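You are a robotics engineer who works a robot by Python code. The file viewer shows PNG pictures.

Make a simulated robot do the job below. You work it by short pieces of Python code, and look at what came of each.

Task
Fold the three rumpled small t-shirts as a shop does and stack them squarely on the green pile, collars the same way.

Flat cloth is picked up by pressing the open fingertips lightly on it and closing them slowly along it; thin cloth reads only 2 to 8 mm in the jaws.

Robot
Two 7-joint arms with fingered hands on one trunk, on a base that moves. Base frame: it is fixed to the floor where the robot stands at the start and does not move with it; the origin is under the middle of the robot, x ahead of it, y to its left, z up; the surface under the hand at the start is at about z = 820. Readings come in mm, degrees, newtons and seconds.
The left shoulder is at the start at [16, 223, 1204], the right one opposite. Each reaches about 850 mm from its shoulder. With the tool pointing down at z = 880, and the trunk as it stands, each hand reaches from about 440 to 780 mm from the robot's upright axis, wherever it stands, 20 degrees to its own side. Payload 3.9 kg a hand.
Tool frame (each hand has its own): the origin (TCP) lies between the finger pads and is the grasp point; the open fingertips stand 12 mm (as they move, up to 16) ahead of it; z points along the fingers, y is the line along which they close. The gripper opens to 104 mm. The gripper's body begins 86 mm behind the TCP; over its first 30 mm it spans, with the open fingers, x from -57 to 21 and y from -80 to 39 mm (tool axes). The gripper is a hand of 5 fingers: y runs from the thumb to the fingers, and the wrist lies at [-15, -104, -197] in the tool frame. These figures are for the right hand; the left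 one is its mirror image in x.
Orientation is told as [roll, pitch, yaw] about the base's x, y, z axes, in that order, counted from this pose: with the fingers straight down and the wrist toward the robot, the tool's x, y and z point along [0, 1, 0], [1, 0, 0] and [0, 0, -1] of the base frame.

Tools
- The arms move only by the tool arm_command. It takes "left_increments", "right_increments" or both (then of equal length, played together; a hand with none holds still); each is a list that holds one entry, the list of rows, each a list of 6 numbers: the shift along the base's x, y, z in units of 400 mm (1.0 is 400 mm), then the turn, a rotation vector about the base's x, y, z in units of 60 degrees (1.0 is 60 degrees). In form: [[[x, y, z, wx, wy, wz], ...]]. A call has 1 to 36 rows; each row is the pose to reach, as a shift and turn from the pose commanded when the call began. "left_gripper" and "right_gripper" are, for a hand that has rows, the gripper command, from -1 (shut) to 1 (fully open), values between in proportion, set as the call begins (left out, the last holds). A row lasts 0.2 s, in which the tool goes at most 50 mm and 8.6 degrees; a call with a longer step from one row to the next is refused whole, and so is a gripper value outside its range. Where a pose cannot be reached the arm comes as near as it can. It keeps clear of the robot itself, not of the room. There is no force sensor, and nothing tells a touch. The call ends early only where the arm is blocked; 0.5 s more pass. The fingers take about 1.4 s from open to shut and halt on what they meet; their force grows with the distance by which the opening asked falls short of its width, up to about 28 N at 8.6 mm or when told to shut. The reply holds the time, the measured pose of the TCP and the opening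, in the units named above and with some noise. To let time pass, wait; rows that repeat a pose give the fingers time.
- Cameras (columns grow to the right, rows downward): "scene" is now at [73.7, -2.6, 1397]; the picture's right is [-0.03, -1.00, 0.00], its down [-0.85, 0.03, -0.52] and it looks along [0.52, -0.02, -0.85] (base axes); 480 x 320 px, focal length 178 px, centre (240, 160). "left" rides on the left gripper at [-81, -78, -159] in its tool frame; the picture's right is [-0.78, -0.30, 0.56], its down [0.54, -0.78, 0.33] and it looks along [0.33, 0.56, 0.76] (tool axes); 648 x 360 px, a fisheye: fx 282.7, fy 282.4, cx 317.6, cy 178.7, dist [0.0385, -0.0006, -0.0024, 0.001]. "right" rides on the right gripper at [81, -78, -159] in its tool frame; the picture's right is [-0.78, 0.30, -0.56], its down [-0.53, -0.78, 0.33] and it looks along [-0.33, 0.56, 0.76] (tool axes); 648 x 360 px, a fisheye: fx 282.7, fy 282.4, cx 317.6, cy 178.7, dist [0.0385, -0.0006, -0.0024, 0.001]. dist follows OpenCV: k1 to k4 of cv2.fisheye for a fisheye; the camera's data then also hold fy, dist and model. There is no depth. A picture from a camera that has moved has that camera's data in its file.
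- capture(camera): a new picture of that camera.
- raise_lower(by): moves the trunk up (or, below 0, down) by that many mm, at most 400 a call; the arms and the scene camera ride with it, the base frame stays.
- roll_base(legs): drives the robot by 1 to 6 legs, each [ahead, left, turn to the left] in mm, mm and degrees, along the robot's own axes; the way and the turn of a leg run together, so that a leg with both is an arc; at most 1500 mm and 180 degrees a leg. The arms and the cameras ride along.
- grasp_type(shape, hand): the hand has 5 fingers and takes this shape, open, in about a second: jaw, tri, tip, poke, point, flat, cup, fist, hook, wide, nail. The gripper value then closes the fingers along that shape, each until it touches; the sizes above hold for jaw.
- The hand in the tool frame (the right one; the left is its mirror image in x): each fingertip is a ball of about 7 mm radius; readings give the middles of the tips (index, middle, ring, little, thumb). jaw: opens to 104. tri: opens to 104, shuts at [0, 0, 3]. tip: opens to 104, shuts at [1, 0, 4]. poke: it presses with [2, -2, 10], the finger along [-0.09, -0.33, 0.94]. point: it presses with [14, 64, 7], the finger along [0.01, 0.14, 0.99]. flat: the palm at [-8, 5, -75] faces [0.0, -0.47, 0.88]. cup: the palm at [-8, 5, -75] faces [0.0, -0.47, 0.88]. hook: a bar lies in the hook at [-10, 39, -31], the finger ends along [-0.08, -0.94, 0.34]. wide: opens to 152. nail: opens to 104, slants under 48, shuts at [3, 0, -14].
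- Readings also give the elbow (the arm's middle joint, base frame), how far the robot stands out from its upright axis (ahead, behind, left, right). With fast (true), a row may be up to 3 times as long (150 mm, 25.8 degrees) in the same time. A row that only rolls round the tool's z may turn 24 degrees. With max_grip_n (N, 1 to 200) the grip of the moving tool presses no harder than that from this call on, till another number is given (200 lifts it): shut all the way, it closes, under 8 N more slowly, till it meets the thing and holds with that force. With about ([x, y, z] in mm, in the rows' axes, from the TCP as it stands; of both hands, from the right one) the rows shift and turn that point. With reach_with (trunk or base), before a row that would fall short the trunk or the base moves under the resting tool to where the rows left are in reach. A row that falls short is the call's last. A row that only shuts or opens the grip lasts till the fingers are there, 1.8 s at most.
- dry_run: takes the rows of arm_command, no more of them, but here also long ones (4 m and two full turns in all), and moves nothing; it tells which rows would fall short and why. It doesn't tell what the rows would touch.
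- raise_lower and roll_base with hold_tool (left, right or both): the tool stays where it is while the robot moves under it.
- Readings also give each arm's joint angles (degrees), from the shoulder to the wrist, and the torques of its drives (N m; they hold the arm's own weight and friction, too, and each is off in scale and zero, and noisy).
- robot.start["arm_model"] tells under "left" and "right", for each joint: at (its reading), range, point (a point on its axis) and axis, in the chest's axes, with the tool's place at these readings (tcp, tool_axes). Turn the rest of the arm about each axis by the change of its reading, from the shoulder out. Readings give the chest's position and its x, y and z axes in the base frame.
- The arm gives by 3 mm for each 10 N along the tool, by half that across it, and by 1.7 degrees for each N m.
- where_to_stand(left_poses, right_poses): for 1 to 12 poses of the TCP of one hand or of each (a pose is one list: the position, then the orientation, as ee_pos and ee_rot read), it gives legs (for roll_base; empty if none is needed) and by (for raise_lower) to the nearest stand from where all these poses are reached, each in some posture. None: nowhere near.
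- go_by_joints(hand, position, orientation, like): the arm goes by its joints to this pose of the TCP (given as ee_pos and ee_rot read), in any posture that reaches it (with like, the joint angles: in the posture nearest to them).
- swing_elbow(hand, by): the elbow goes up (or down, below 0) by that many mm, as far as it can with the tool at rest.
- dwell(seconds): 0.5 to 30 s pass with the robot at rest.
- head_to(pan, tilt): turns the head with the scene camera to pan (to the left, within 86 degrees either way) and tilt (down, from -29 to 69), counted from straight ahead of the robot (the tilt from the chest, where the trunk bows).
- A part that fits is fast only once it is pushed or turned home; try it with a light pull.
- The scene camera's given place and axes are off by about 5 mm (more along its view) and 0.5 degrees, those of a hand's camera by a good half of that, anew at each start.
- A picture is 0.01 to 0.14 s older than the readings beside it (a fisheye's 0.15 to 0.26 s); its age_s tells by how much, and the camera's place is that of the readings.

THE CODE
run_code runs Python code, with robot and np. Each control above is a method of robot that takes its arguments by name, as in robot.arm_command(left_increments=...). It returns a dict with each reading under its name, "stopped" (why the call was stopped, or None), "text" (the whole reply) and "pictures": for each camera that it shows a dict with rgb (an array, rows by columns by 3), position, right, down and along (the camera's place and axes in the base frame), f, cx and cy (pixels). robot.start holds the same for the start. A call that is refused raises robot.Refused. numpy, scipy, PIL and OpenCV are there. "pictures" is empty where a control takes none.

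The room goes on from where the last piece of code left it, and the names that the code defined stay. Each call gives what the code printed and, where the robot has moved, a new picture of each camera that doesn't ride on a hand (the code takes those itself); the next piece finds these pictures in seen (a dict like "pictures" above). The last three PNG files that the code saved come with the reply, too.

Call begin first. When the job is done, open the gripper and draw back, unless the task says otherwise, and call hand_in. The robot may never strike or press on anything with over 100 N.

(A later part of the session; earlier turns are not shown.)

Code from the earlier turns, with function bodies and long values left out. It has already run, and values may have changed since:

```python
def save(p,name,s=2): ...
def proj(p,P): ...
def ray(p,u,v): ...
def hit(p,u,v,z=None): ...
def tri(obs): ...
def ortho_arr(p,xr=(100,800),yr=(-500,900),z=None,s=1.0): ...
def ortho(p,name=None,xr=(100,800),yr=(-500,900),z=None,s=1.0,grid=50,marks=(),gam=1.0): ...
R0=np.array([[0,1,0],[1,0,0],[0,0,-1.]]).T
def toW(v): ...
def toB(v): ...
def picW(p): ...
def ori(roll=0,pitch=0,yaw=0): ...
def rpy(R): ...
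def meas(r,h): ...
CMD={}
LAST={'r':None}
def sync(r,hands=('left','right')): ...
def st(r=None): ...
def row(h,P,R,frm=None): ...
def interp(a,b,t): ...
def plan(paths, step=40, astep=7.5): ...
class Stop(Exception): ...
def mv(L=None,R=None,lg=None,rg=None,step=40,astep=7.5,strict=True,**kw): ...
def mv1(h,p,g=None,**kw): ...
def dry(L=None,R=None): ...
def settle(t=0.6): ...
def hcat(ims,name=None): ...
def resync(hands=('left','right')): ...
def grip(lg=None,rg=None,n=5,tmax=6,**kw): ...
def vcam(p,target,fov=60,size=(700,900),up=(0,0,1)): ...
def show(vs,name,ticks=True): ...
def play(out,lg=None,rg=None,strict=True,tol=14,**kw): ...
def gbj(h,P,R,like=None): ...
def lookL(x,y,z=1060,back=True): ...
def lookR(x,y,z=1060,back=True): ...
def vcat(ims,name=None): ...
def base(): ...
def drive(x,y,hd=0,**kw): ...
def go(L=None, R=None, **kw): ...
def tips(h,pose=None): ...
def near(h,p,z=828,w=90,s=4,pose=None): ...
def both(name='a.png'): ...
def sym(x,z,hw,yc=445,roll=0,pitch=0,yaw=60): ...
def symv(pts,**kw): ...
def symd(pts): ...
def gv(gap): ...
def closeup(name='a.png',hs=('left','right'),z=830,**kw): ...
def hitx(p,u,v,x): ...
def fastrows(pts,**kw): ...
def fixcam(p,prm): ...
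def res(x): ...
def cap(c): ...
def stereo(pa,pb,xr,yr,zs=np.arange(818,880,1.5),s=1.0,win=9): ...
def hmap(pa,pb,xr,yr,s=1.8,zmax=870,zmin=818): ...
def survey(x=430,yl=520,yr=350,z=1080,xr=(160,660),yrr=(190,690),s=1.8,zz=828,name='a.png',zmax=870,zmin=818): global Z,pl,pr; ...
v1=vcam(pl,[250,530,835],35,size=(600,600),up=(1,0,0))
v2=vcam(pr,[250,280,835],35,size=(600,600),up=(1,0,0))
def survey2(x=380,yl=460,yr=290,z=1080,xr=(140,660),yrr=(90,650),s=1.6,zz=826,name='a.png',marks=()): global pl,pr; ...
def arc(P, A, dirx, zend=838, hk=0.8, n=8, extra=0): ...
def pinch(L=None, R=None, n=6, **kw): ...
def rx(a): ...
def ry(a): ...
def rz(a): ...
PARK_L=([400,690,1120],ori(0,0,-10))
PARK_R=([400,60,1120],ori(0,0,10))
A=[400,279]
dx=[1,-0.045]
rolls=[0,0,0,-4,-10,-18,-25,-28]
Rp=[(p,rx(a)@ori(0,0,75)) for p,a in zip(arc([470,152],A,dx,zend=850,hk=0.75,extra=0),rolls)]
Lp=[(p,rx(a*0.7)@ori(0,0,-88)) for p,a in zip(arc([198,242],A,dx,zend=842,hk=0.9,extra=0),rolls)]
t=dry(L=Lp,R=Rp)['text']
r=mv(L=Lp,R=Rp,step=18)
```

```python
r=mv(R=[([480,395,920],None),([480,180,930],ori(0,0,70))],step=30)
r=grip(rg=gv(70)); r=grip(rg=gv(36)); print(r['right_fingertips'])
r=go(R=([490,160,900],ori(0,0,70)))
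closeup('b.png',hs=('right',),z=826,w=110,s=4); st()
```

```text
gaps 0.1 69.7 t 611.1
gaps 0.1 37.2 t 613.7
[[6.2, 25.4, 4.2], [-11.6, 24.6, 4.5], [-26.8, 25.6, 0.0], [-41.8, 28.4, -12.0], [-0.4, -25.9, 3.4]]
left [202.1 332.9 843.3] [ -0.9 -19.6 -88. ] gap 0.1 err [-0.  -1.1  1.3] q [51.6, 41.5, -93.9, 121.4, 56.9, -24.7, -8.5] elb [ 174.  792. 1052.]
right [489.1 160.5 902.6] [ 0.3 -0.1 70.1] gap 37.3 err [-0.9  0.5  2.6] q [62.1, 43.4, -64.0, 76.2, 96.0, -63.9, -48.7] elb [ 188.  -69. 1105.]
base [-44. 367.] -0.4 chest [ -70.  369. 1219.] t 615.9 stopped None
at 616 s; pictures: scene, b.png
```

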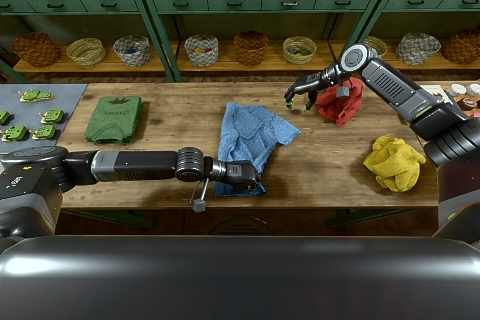

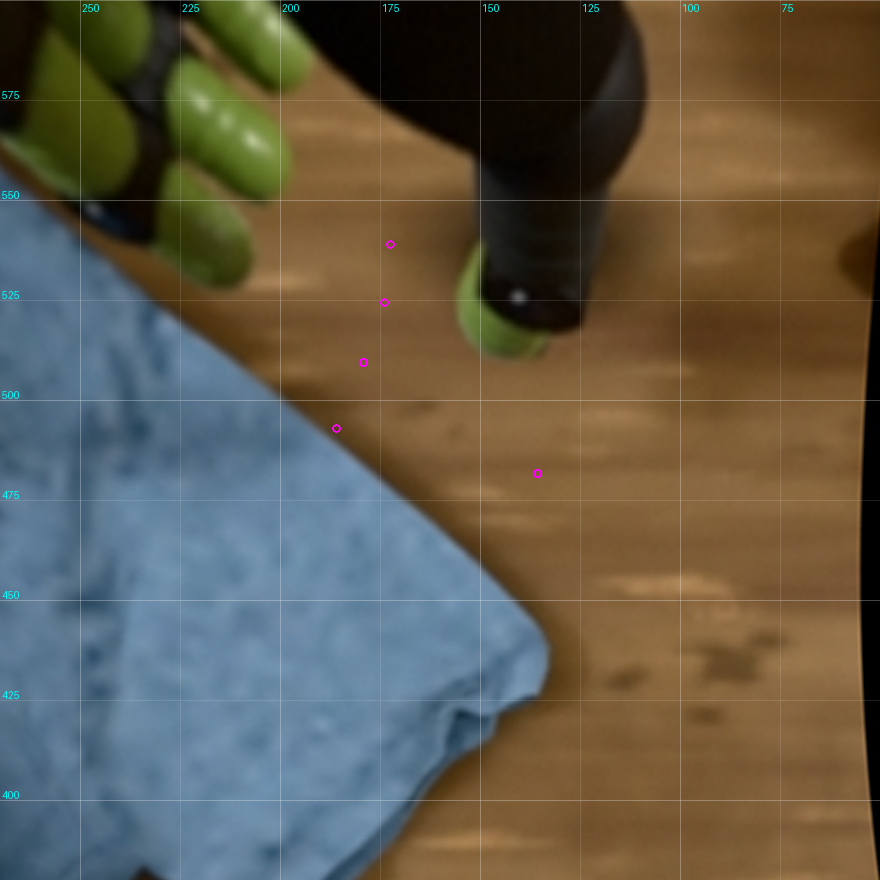

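```python
def held(h):
    t=LAST['r'][h+'_fingertips']; return round(min(t[0][1],t[1][1])-t[4][1],1)
r=go(R=([450,165,870],ori(0,0,52)))
r=mv(R=([450,165,830],None),step=15); settle(0.5)
r=pinch(R=[456,173,830]); print(r['right_fingertips'],held('right'))
r=mv(R=([492,185,865],ori(0,0,70)),step=15); settle(); print(held('right'))
pr=cap('right'); save(pr,'a.png',1)
```

```text
gaps 0.1 0.0 t 622.1
[[6.0, 4.3, 3.8], [-12.0, 4.3, 2.5], [-26.7, 0.0, 0.4], [-43.0, 2.0, -11.8], [-1.2, -10.5, 3.8]] 14.8
12.8
at 625 s; pictures: scene, a.png
```

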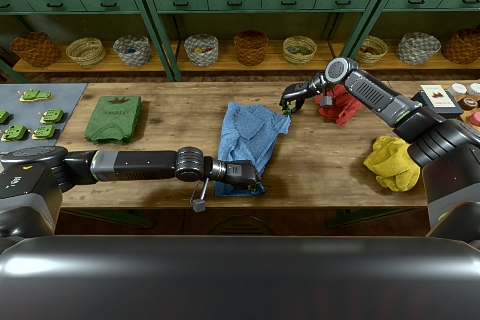

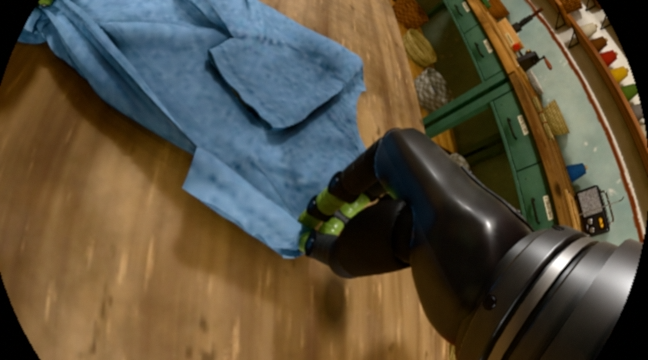

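```python
pts_=arc([497,177],A,dx,zend=850,hk=0.75,extra=0)
Rp=[(p,rx(a)@ori(0,0,75)) for p,a in zip(pts_,rolls)][1:]
r=mv(R=Rp,step=18); settle(); print(held('right'),CMD['right'][0])
pl=cap('left'); pr=cap('right'); both('b.png')
r=grip(lg=gv(36),rg=gv(36))
PL=CMD['left'][0]; PR=CMD['right'][0]
r=mv(R=[(PR+[0,8,55],None),([480,250,1000],ori(0,0,50))],L=[(PL+[0,8,55],None),([280,450,1000],ori(0,0,-50))],step=25)
r=mv(L=PARK_L,R=PARK_R)
survey(x=380,yl=440,yr=280,xr=(140,640),yrr=(160,520),s=1.9)
```

```text
12.1 [505.76939198 371.87537736 850.        ]
gaps 16.1 36.6 t 633.6
at 649 s; pictures: scene, b.png, a.png
```

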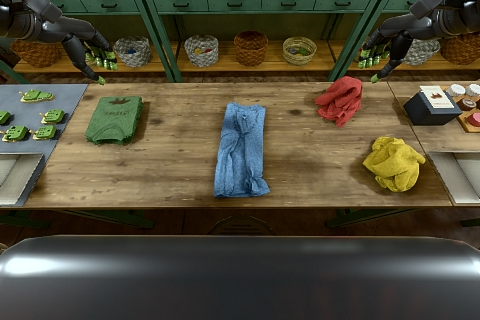

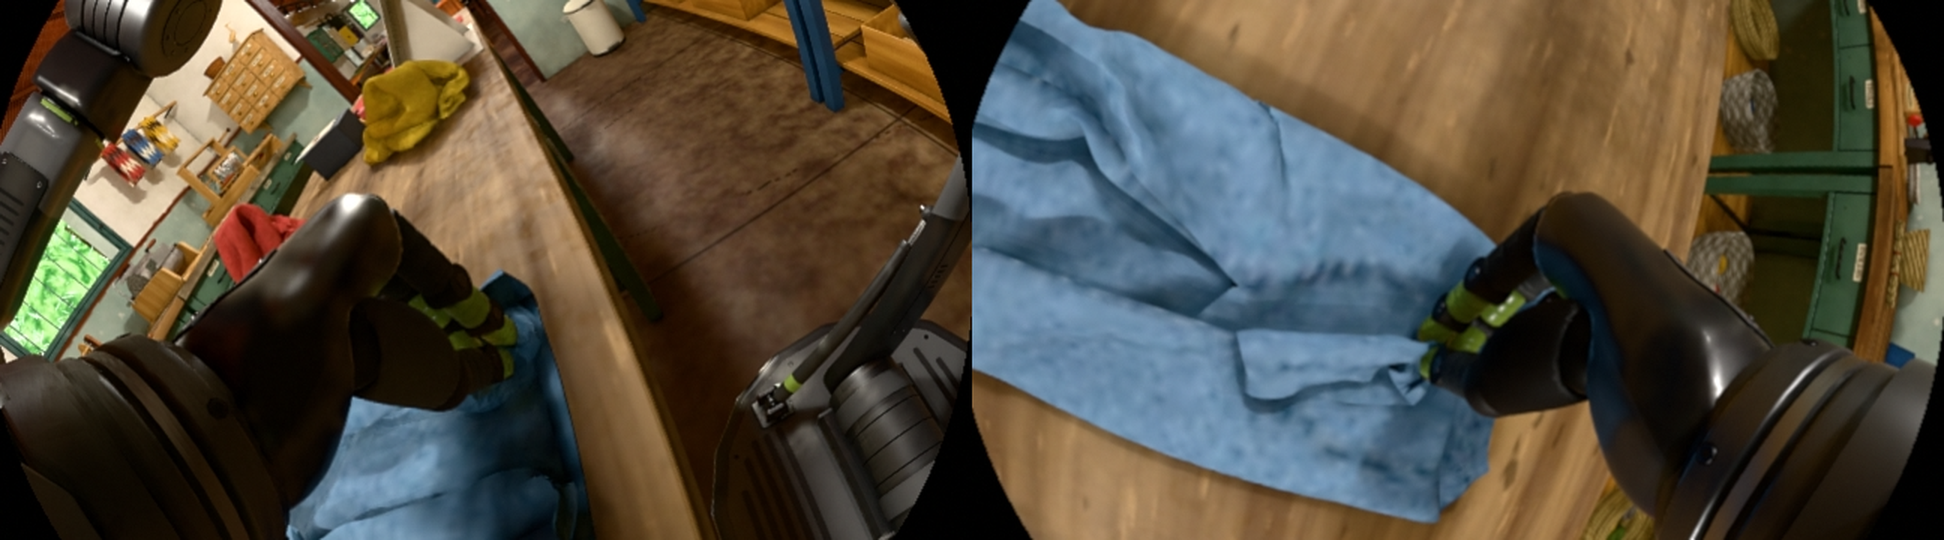

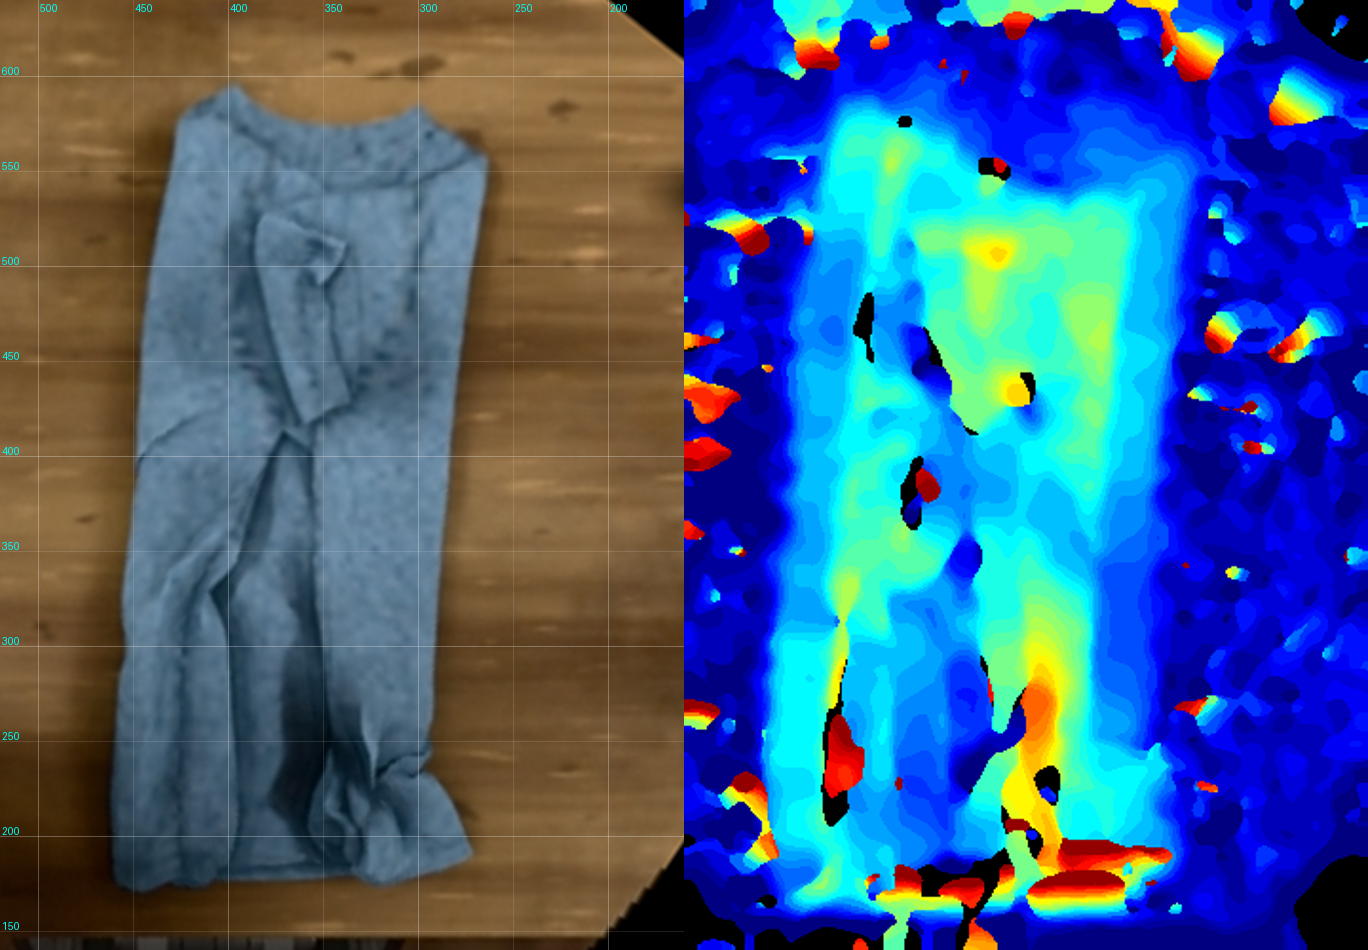

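```python
r=mv(R=([290,270,930],ori(0,0,60))); settle(); p1=cap('right')
r=mv(R=([260,215,920],ori(0,0,20))); settle(); p2=cap('right')
v1=vcam(p1,[215,325,835],42,size=(750,750),up=(1,0,0)); v2=vcam(p2,[215,325,835],42,size=(750,750),up=(0,0,1)); show([v1,v2],'a.png')
```

```text
NOTE ['right hand out of reach, approached as far as the arm can: row 6 (row 6: joint 4 at its end (1 is at the shoulder); short by 11.0 mm and 7.0 degrees)']
STOPPED:  right off by 13 mm 6 deg
left [ 399.6  691.3 1120.4] [-0.1 -0.1 -9.8] gap 36.3 err [-0.4  1.3  0.4] q [81.9, 74.4, -59.8, 116.4, 77.9, -78.6, 31.9] elb [  78.  905. 1212.]
right [266.1 225.8 922.1] [ 0.4 -0.3 26.4] gap 36.6 err [0. 0. 0.] q [52.2, 60.3, -75.0, 143.9, 33.1, -71.6, 57.8] elb [ 111. -131. 1109.]
base [-44. 367.] -0.4 chest [ -70.  370. 1217.] t 652.6 stopped None
Traceback (most recent call last):
  File "code74", line 3, in <module>
    r=mv(R=([260,215,920],ori(0,0,20))); settle(); p2=cap('right')
  File "code6", line 74, in mv
    return play(plan(paths,step,astep),lg,rg,strict,**kw)
  File "code21", line 22, in play
    if strict: st(r); raise Stop(bad)
                      ^^^^^^^^^^^^^^^
Stop:  right off by 13 mm 6 deg
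at 653 s; pictures: scene
```

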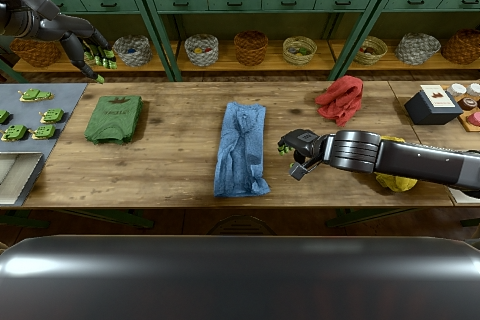

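```python
settle(); p2=cap('right')
v1=vcam(p1,[215,325,835],42,size=(750,750),up=(1,0,0)); v2=vcam(p2,[215,325,835],42,size=(750,750),up=(0,0,1)); show([v1,v2],'a.png')
```

```text
at 653 s; pictures: scene, a.png
```

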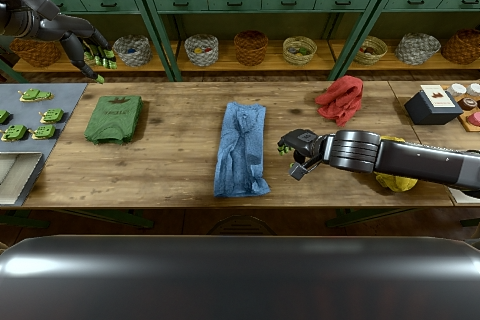

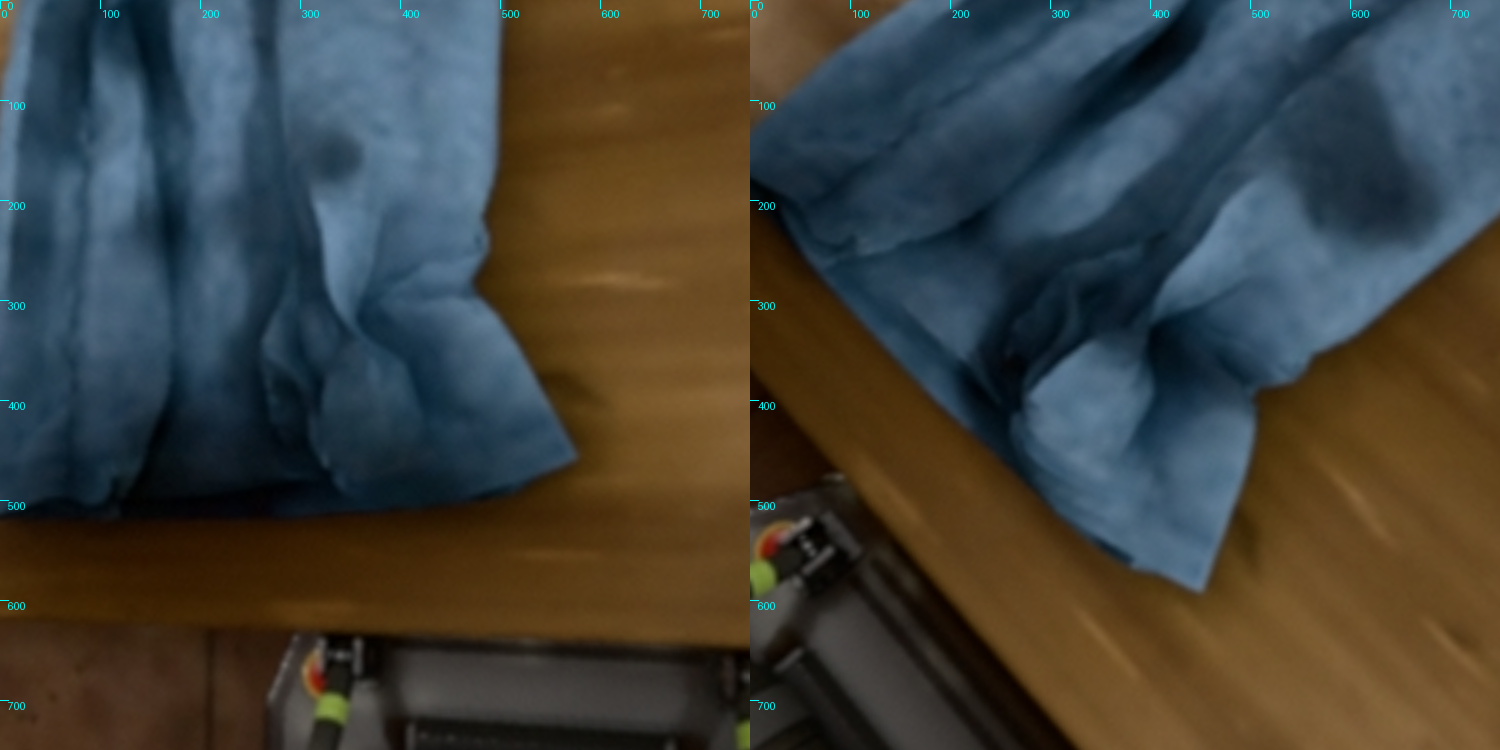

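```python
r=mv(R=([260,270,900],ori(0,0,70)),rg=gv(8))
r=go(R=([190,293,875],ori(0,0,88)))
r=mv(R=[([190,293,839],None),([188,320,842],None),([186,375,844],None),([190,378,895],None)],step=10)
r=mv(R=([290,270,930],ori(0,0,60))); settle(); p1=cap('right')
ortho(p1,'a.png',xr=(150,380),yr=(240,490),z=830,s=3,grid=25)
```

```text
at 665 s; pictures: scene, a.png
```

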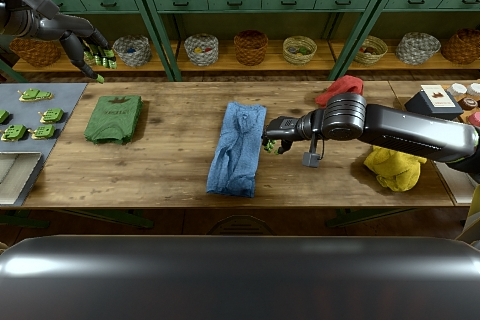

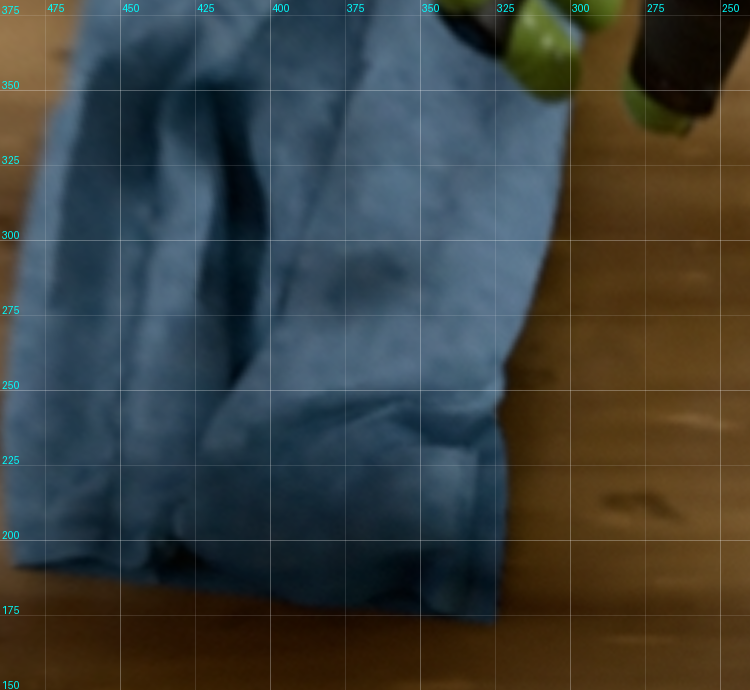

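```python
mv(R=PARK_R)
survey(x=380,yl=450,yr=290,xr=(140,640),yrr=(200,540),s=2.0)
```

```text
at 675 s; pictures: scene, a.png
```

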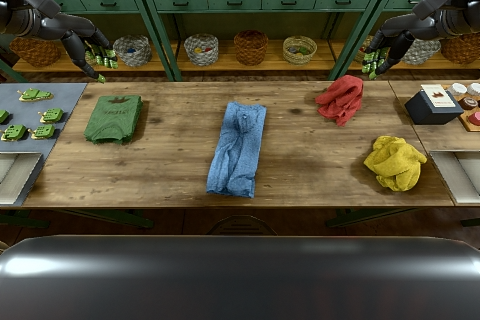

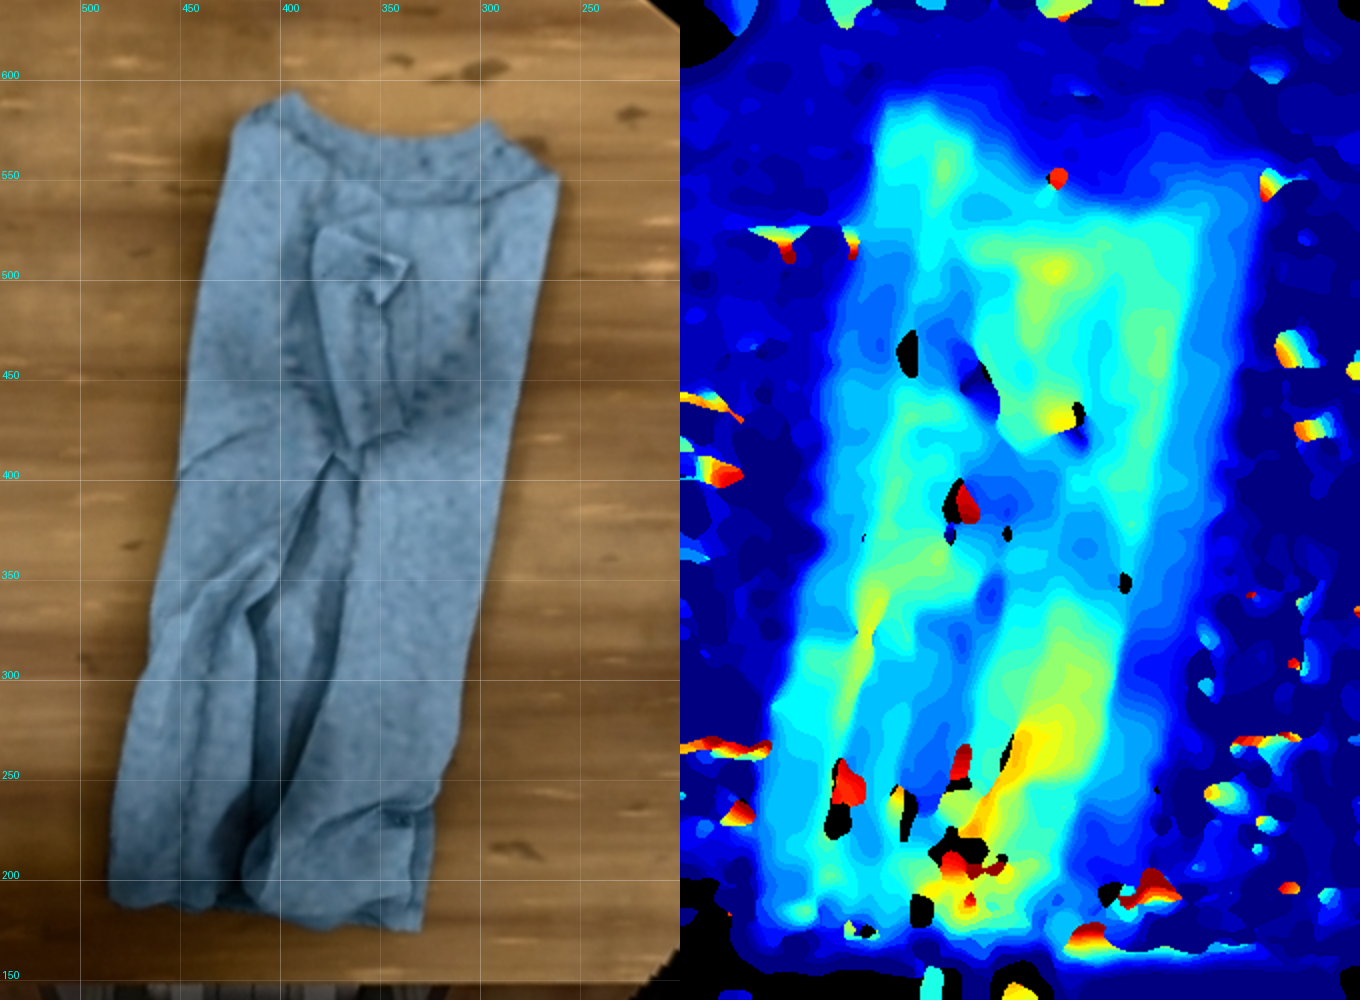

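```python
def frame(O,psi):
    O=np.array(O,float); c,s=np.cos(np.radians(psi)),np.sin(np.radians(psi))
    def f(u,z,hw,p=0,roll=10,yaw=25,v0=0,du=0):
        out=[]
        for sg in (1,-1):
            vv=v0+sg*hw; uu=u+sg*du
            out.append(([O[0]+c*uu-s*vv,O[1]+s*uu+c*vv,z],rz(psi)@ry(p)@rx(-sg*roll)@rz(-sg*yaw)@R0))
        return tuple(out)
    return f
drive(-130,400)
F=frame([181,407],-9.6)
pts=[F(60,940,110,-12),F(10,885,58,-12)]
symd(pts+[F(10,836,58,-12),F(194,1010,58,5)])
r=symv(pts[:1],lg=gv(34),rg=gv(34)); r=go(L=pts[1][0],R=pts[1][1]); st()
closeup('b.png',z=832,w=70,s=5)
```

```text
base [-131.7  400.3   -0.8]
['every row is in reach']
NOTE ['right hand out of reach, approached as far as the arm can: row 7 (row 7: joint 4 at its end (1 is at the shoulder); short by 12.0 mm and 1.0 degrees)']
STOPPED:  left off by 37 mm 4 deg right off by 45 mm 3 deg
left [262.1 534.7 962.7] [ -4.  -13.1 -31.9] gap 35.0 err [0. 0. 0.] q [58.1, 64.4, -72.9, 134.6, 38.8, -49.9, 49.6] elb [  25.  913. 1134.]
right [236.1 258.2 970.8] [  3.3 -12.2  14.9] gap 32.4 err [0. 0. 0.] q [57.0, 60.8, -73.6, 143.8, 25.3, -71.6, 70.7] elb [  26.  -99. 1120.]
base [-131.  400.] -0.8 chest [-155.  402. 1216.] t 679.3 stopped None
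Traceback (most recent call last):
  File "code78", line 15, in <module>
    r=symv(pts[:1],lg=gv(34),rg=gv(34)); r=go(L=pts[1][0],R=pts[1][1]); st()
  File "code28", line 5, in symv
    return mv(L=[p[0] for p in pts],R=[p[1] for p in pts],**kw)
  File "code6", line 74, in mv
    return play(plan(paths,step,astep),lg,rg,strict,**kw)
  File "code21", line 22, in play
    if strict: st(r); raise Stop(bad)
                      ^^^^^^^^^^^^^^^
Stop:  left off by 37 mm 4 deg right off by 45 mm 3 deg
at 679 s; pictures: scene
```

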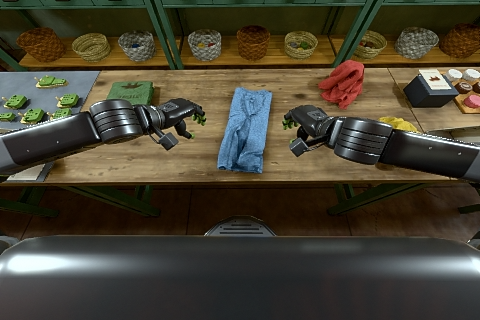

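```python
drive(-190,405)
r=symv([F(40,920,100,-12)]); r=go(L=pts[1][0],R=pts[1][1]); st()
closeup('b.png',z=832,w=70,s=5)
```

```text
base [-1.880e+02  4.101e+02  1.000e-01]
left [199.  461.5 887.4] [ -4.2 -15.2 -34.9] gap 35.0 err [-1.5 -1.   2.4] q [46.0, 47.8, -75.7, 126.6, 18.2, -50.5, 53.7] elb [  -5.  861. 1055.]
right [180.  349.6 884.5] [  4.1 -14.9  15.8] gap 32.4 err [-1.2  1.5 -0.5] q [44.9, 42.4, -81.5, 132.7, 1.2, -74.3, 76.0] elb [   4.  -20. 1034.]
base [-188.  410.] 0.1 chest [-214.  408. 1216.] t 685.1 stopped None
at 686 s; pictures: scene, b.png
```

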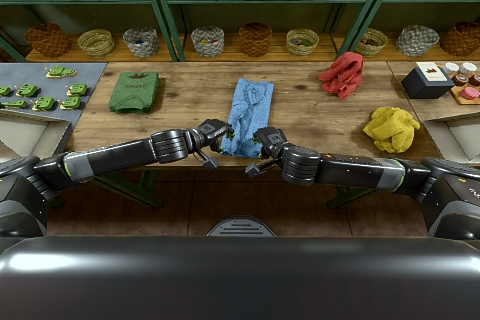

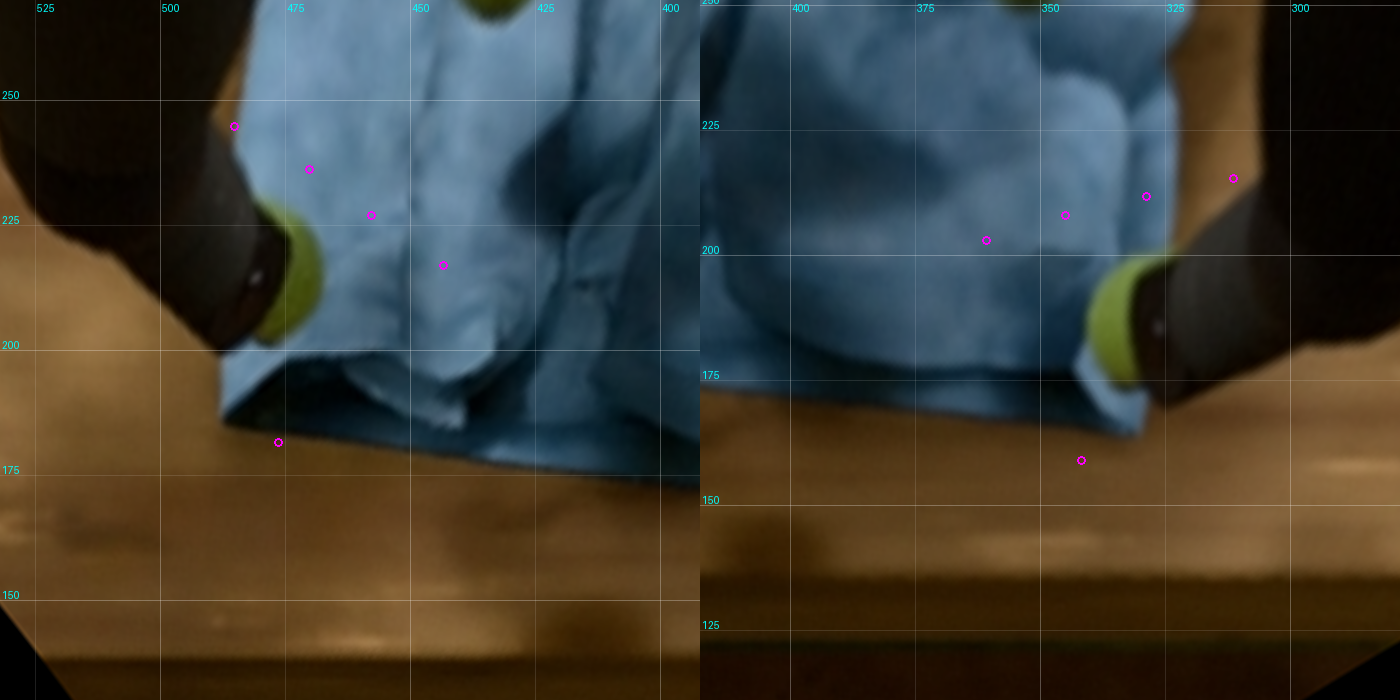

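```python
r=symv([F(10,835,58,-12)],step=15); settle(0.5); st()
a,b=F(22,832,56,-12); r=pinch(L=a[0],R=b[0]); print(held('left'),held('right'))
r=symv([F(35,890,56,-12)],step=15); settle(); print(held('left'),held('right'))
pl=cap('left'); pr=cap('right'); both('a.png')
```

```text
left [197.  462.  838.8] [ -4.2 -15.2 -35.1] gap 33.0 err [-3.5 -0.5  3.8] q [41.5, 46.4, -77.9, 120.8, 11.3, -45.0, 55.5] elb [ -15.  856. 1037.]
right [179.5 351.1 838.1] [  4.1 -14.9  15.8] gap 33.3 err [-1.7  2.9  3.1] q [40.7, 41.6, -84.1, 126.5, -5.4, -68.6, 78.4] elb [  -8.  -15. 1021.]
base [-188.  410.] 0.1 chest [-216.  409. 1215.] t 687.5 stopped None
gaps 0.0 0.2 t 690.3
10.8 11.1
9.3 11.1
at 693 s; pictures: scene, a.png
```

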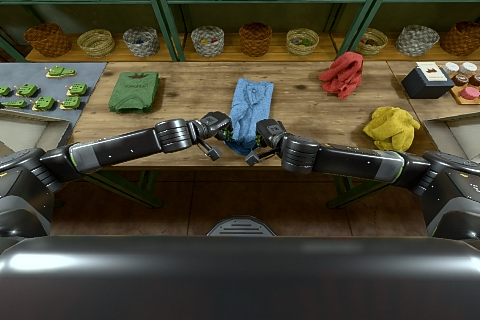

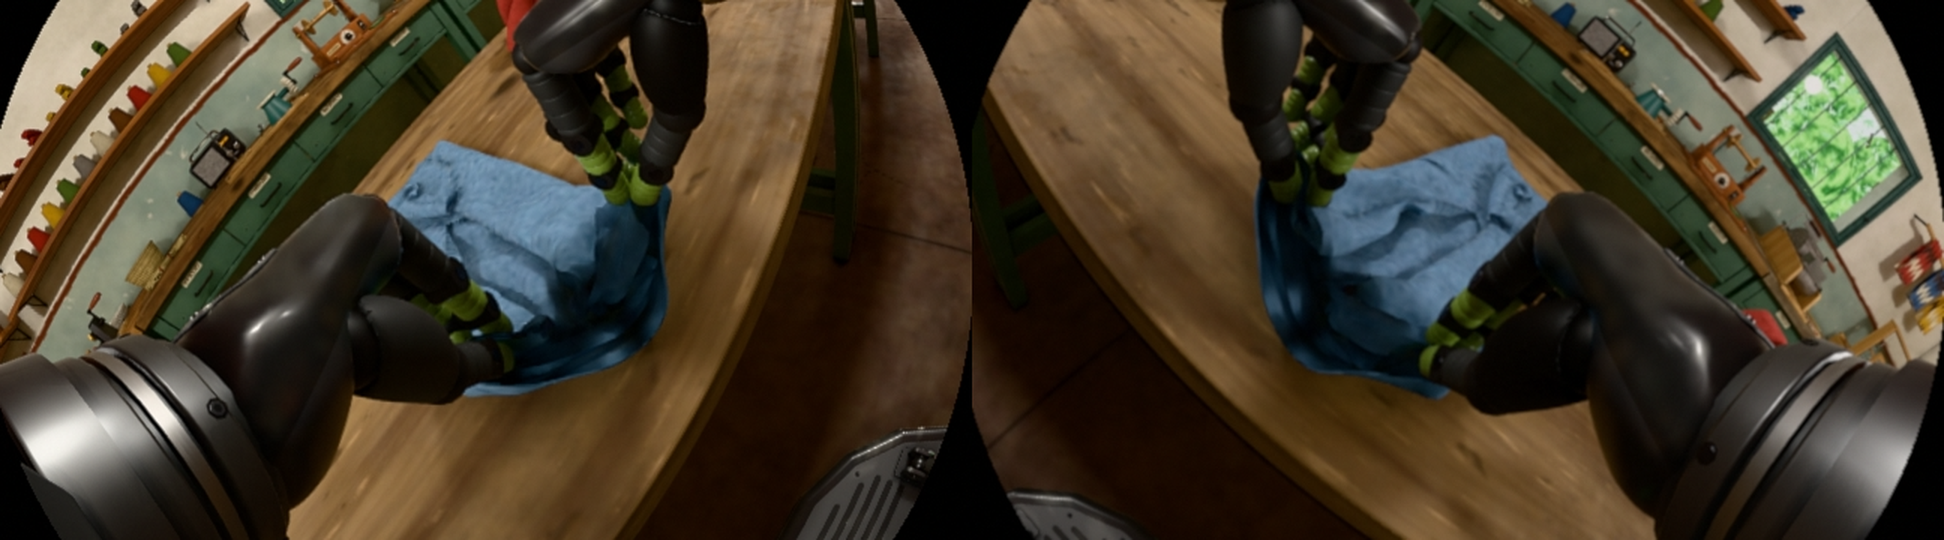

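```python
F2=frame([103,372],-3)
pts=[F(22,850,58,-12),F2(22,842,58,-20)]
symd(pts+[F2(22,835,58,-65),F2(-30,850,62,-65)])
r=symv(pts,step=15); settle(); st()
r=grip(lg=gv(50),rg=gv(50))
r=symv([F2(10,900,70,-25)],step=20); settle()
pl=cap('left'); pr=cap('right'); both('a.png'); ps=cap('scene'); ortho(ps,'b.png',xr=(50,600),yr=(200,560),z=828,s=1.6)
```

```text
['every row is in reach']
left [126.7 427.6 842. ] [ -0.2 -22.1 -29.8] gap 0.0 err [-1.3 -1.1  0. ] q [25.4, 39.9, -78.5, 131.2, -19.0, -62.1, 64.3] elb [-62. 824. 975.]
right [119.2 314.  841.5] [  0.5 -22.5  23.4] gap 0.2 err [-2.7  1.  -0.5] q [32.5, 53.2, -89.8, 135.7, -26.8, -62.7, 81.4] elb [ -65.  -66. 1033.]
base [-188.  410.] 0.1 chest [-215.  409. 1215.] t 696.5 stopped None
gaps 48.5 49.4 t 699.0
NOTE ['right hand out of reach, approached as far as the arm can: row 4 (row 4: joint 4 at its end (1 is at the shoulder); short by 13.0 mm and 1.0 degrees)']
at 701 s; pictures: scene, a.png, b.png
```

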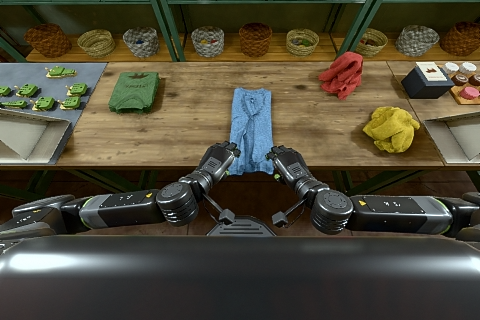

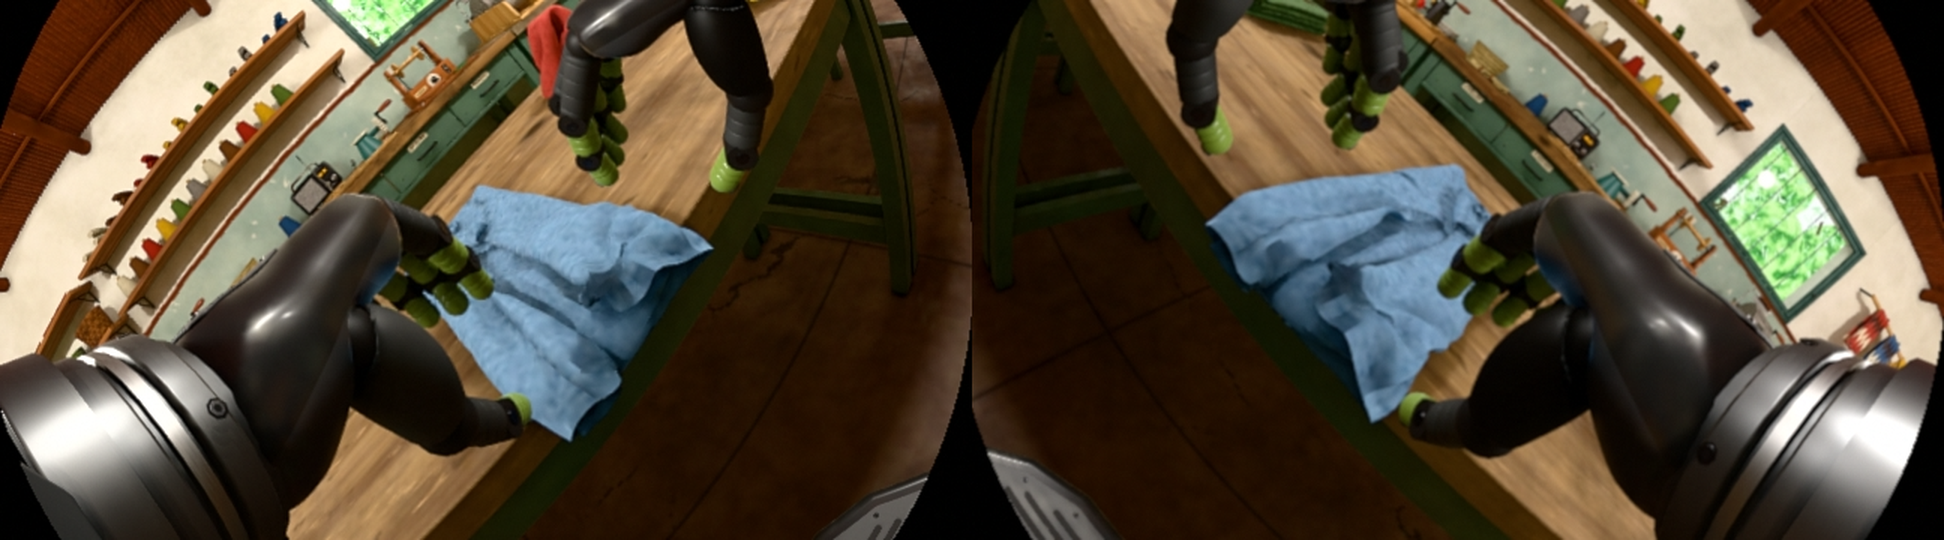

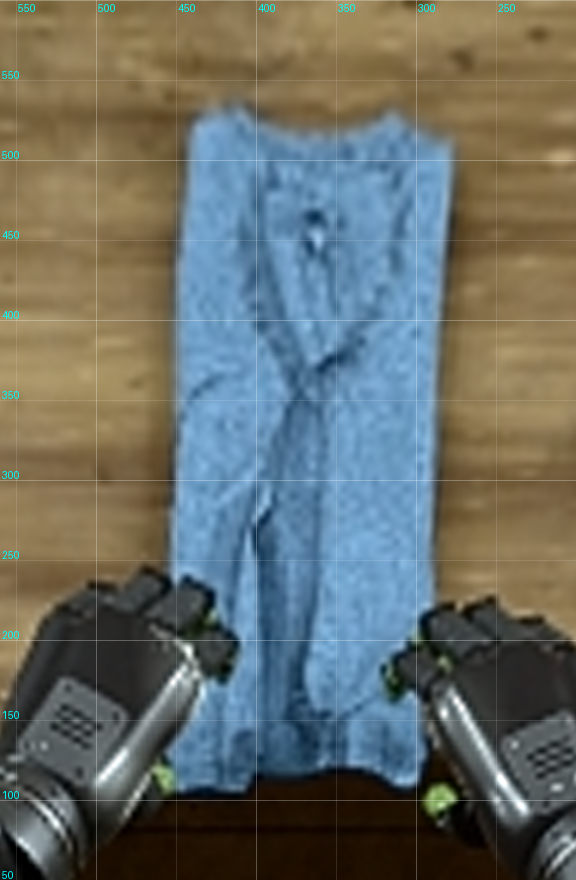

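```python
resync()
F2=frame([106,375],-2.5)
pts=[F2(-15,880,66,-50),F2(-40,838,58,-65)]
symd(pts+[F2(18,832,56,-65)])
r=symv(pts,step=20,lg=gv(64),rg=gv(64)); r=go(L=pts[1][0],R=pts[1][1]); settle(); st()
print(np.round(tips('left')),np.round(tips('right')))
pl=cap('left'); pr=cap('right'); both('a.png')
```

```text
['every row is in reach']
left [ 68.5 434.9 838.7] [ 36.7 -58.6 -55. ] gap 63.2 err [-0.1  0.2  0.7] q [7.0, 38.1, -89.4, 110.4, -102.9, -66.9, 95.8] elb [-144.  817.  951.]
right [ 64.  318.6 836.9] [-37.1 -58.3  50. ] gap 63.6 err [ 0.5 -0.2 -1.1] q [14.0, 44.6, -100.5, 112.2, -99.5, -80.0, 97.4] elb [-117.  -30.  974.]
base [-188.  410.] 0.1 chest [-216.  407. 1217.] t 705.5 stopped None
[[ 82. 411. 868.]
 [ 87. 426. 873.]
 [ 90. 442. 881.]
 [ 85. 457. 892.]
 [ 59. 451. 803.]] [[ 78. 340. 868.]
 [ 83. 325. 873.]
 [ 85. 309. 881.]
 [ 78. 295. 892.]
 [ 52. 303. 802.]]
at 705 s; pictures: scene, a.png
```

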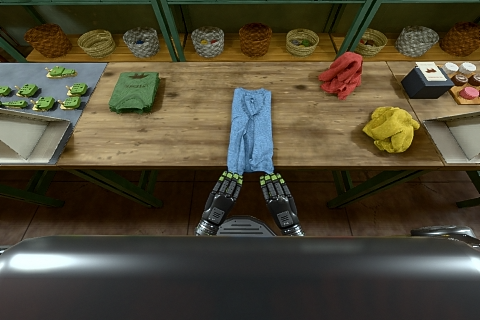

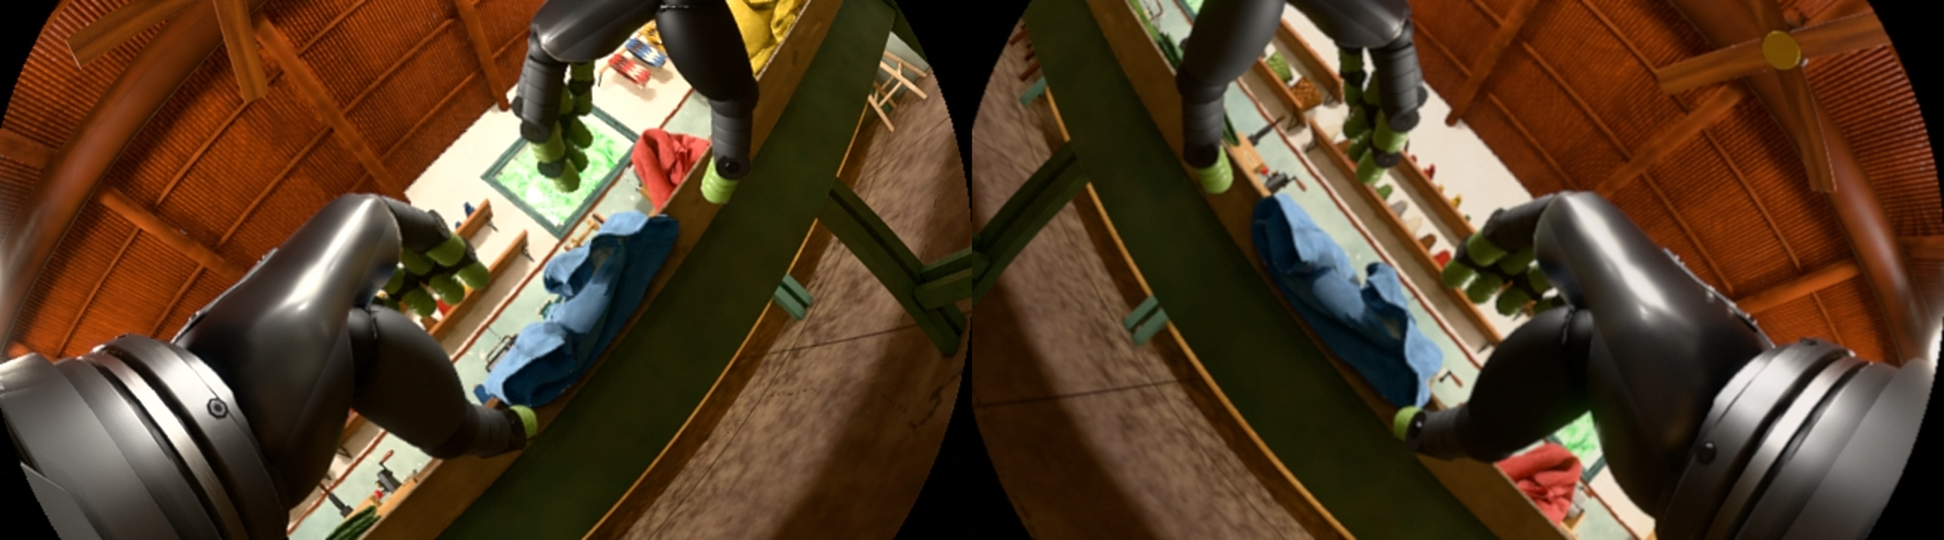

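```python
def frameB(O,psi):
    O=np.array(O,float); c,s=np.cos(np.radians(psi)),np.sin(np.radians(psi))
    def f(u,z,hw,p=-65,roll=0,yaw=22,v0=0,du=0):
        out=[]
        for sg in (1,-1):
            vv=v0+sg*hw; uu=u+sg*du
            out.append(([O[0]+c*uu-s*vv,O[1]+s*uu+c*vv,z],rz(psi-sg*yaw)@ry(p)@rx(-sg*roll)@R0))
        return tuple(out)
    return f
def camsep(pt):
    a=np.array(pt[0][0])+pt[0][1]@[-81,-78,-159]; b=np.array(pt[1][0])+pt[1][1]@[81,-78,-159]; return round(np.linalg.norm(a-b))
G=frameB([106,376],-2.5)
pts=[G(-40,828,55),G(20,828,52)]; print([camsep(p) for p in pts]); symd(pts)
r=symv(pts,step=15); settle(); print(np.round(tips('left')),np.round(tips('right')))
pl=cap('left'); pr=cap('right'); both('b.png')
a,b=G(22,836,52); r=pinch(L=a[0],R=b[0]); print(held('left'),held('right'))
r=symv([G(35,890,52)],step=15); settle(); print(held('left'),held('right')); st()
pl=cap('left'); pr=cap('right'); both('a.png')
```

```text
[92, 86]
['every row is in reach']
[[144. 413. 862.]
 [151. 428. 862.]
 [155. 445. 864.]
 [152. 463. 871.]
 [115. 433. 791.]] [[141. 335. 862.]
 [146. 320. 862.]
 [150. 302. 864.]
 [143. 285. 870.]
 [110. 318. 790.]]
gaps 0.0 0.1 t 711.1
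9.3 8.9
10.5 7.6
left [145.  427.  891.5] [ -0.4 -65.3 -24.1] gap 0.0 err [1.8 0.6 1.5] q [16.0, 38.8, -83.9, 115.2, -91.8, -61.0, 110.8] elb [-102.  821.  958.]
right [138.9 323.3 891.2] [ -0.8 -65.1  20.4] gap 0.1 err [0.2 0.8 1.2] q [23.0, 47.8, -94.9, 118.6, -90.2, -73.0, 114.4] elb [-86. -45. 998.]
base [-188.  410.] 0.1 chest [-216.  408. 1215.] t 712.9 stopped None
at 713 s; pictures: scene, b.png, a.png
```

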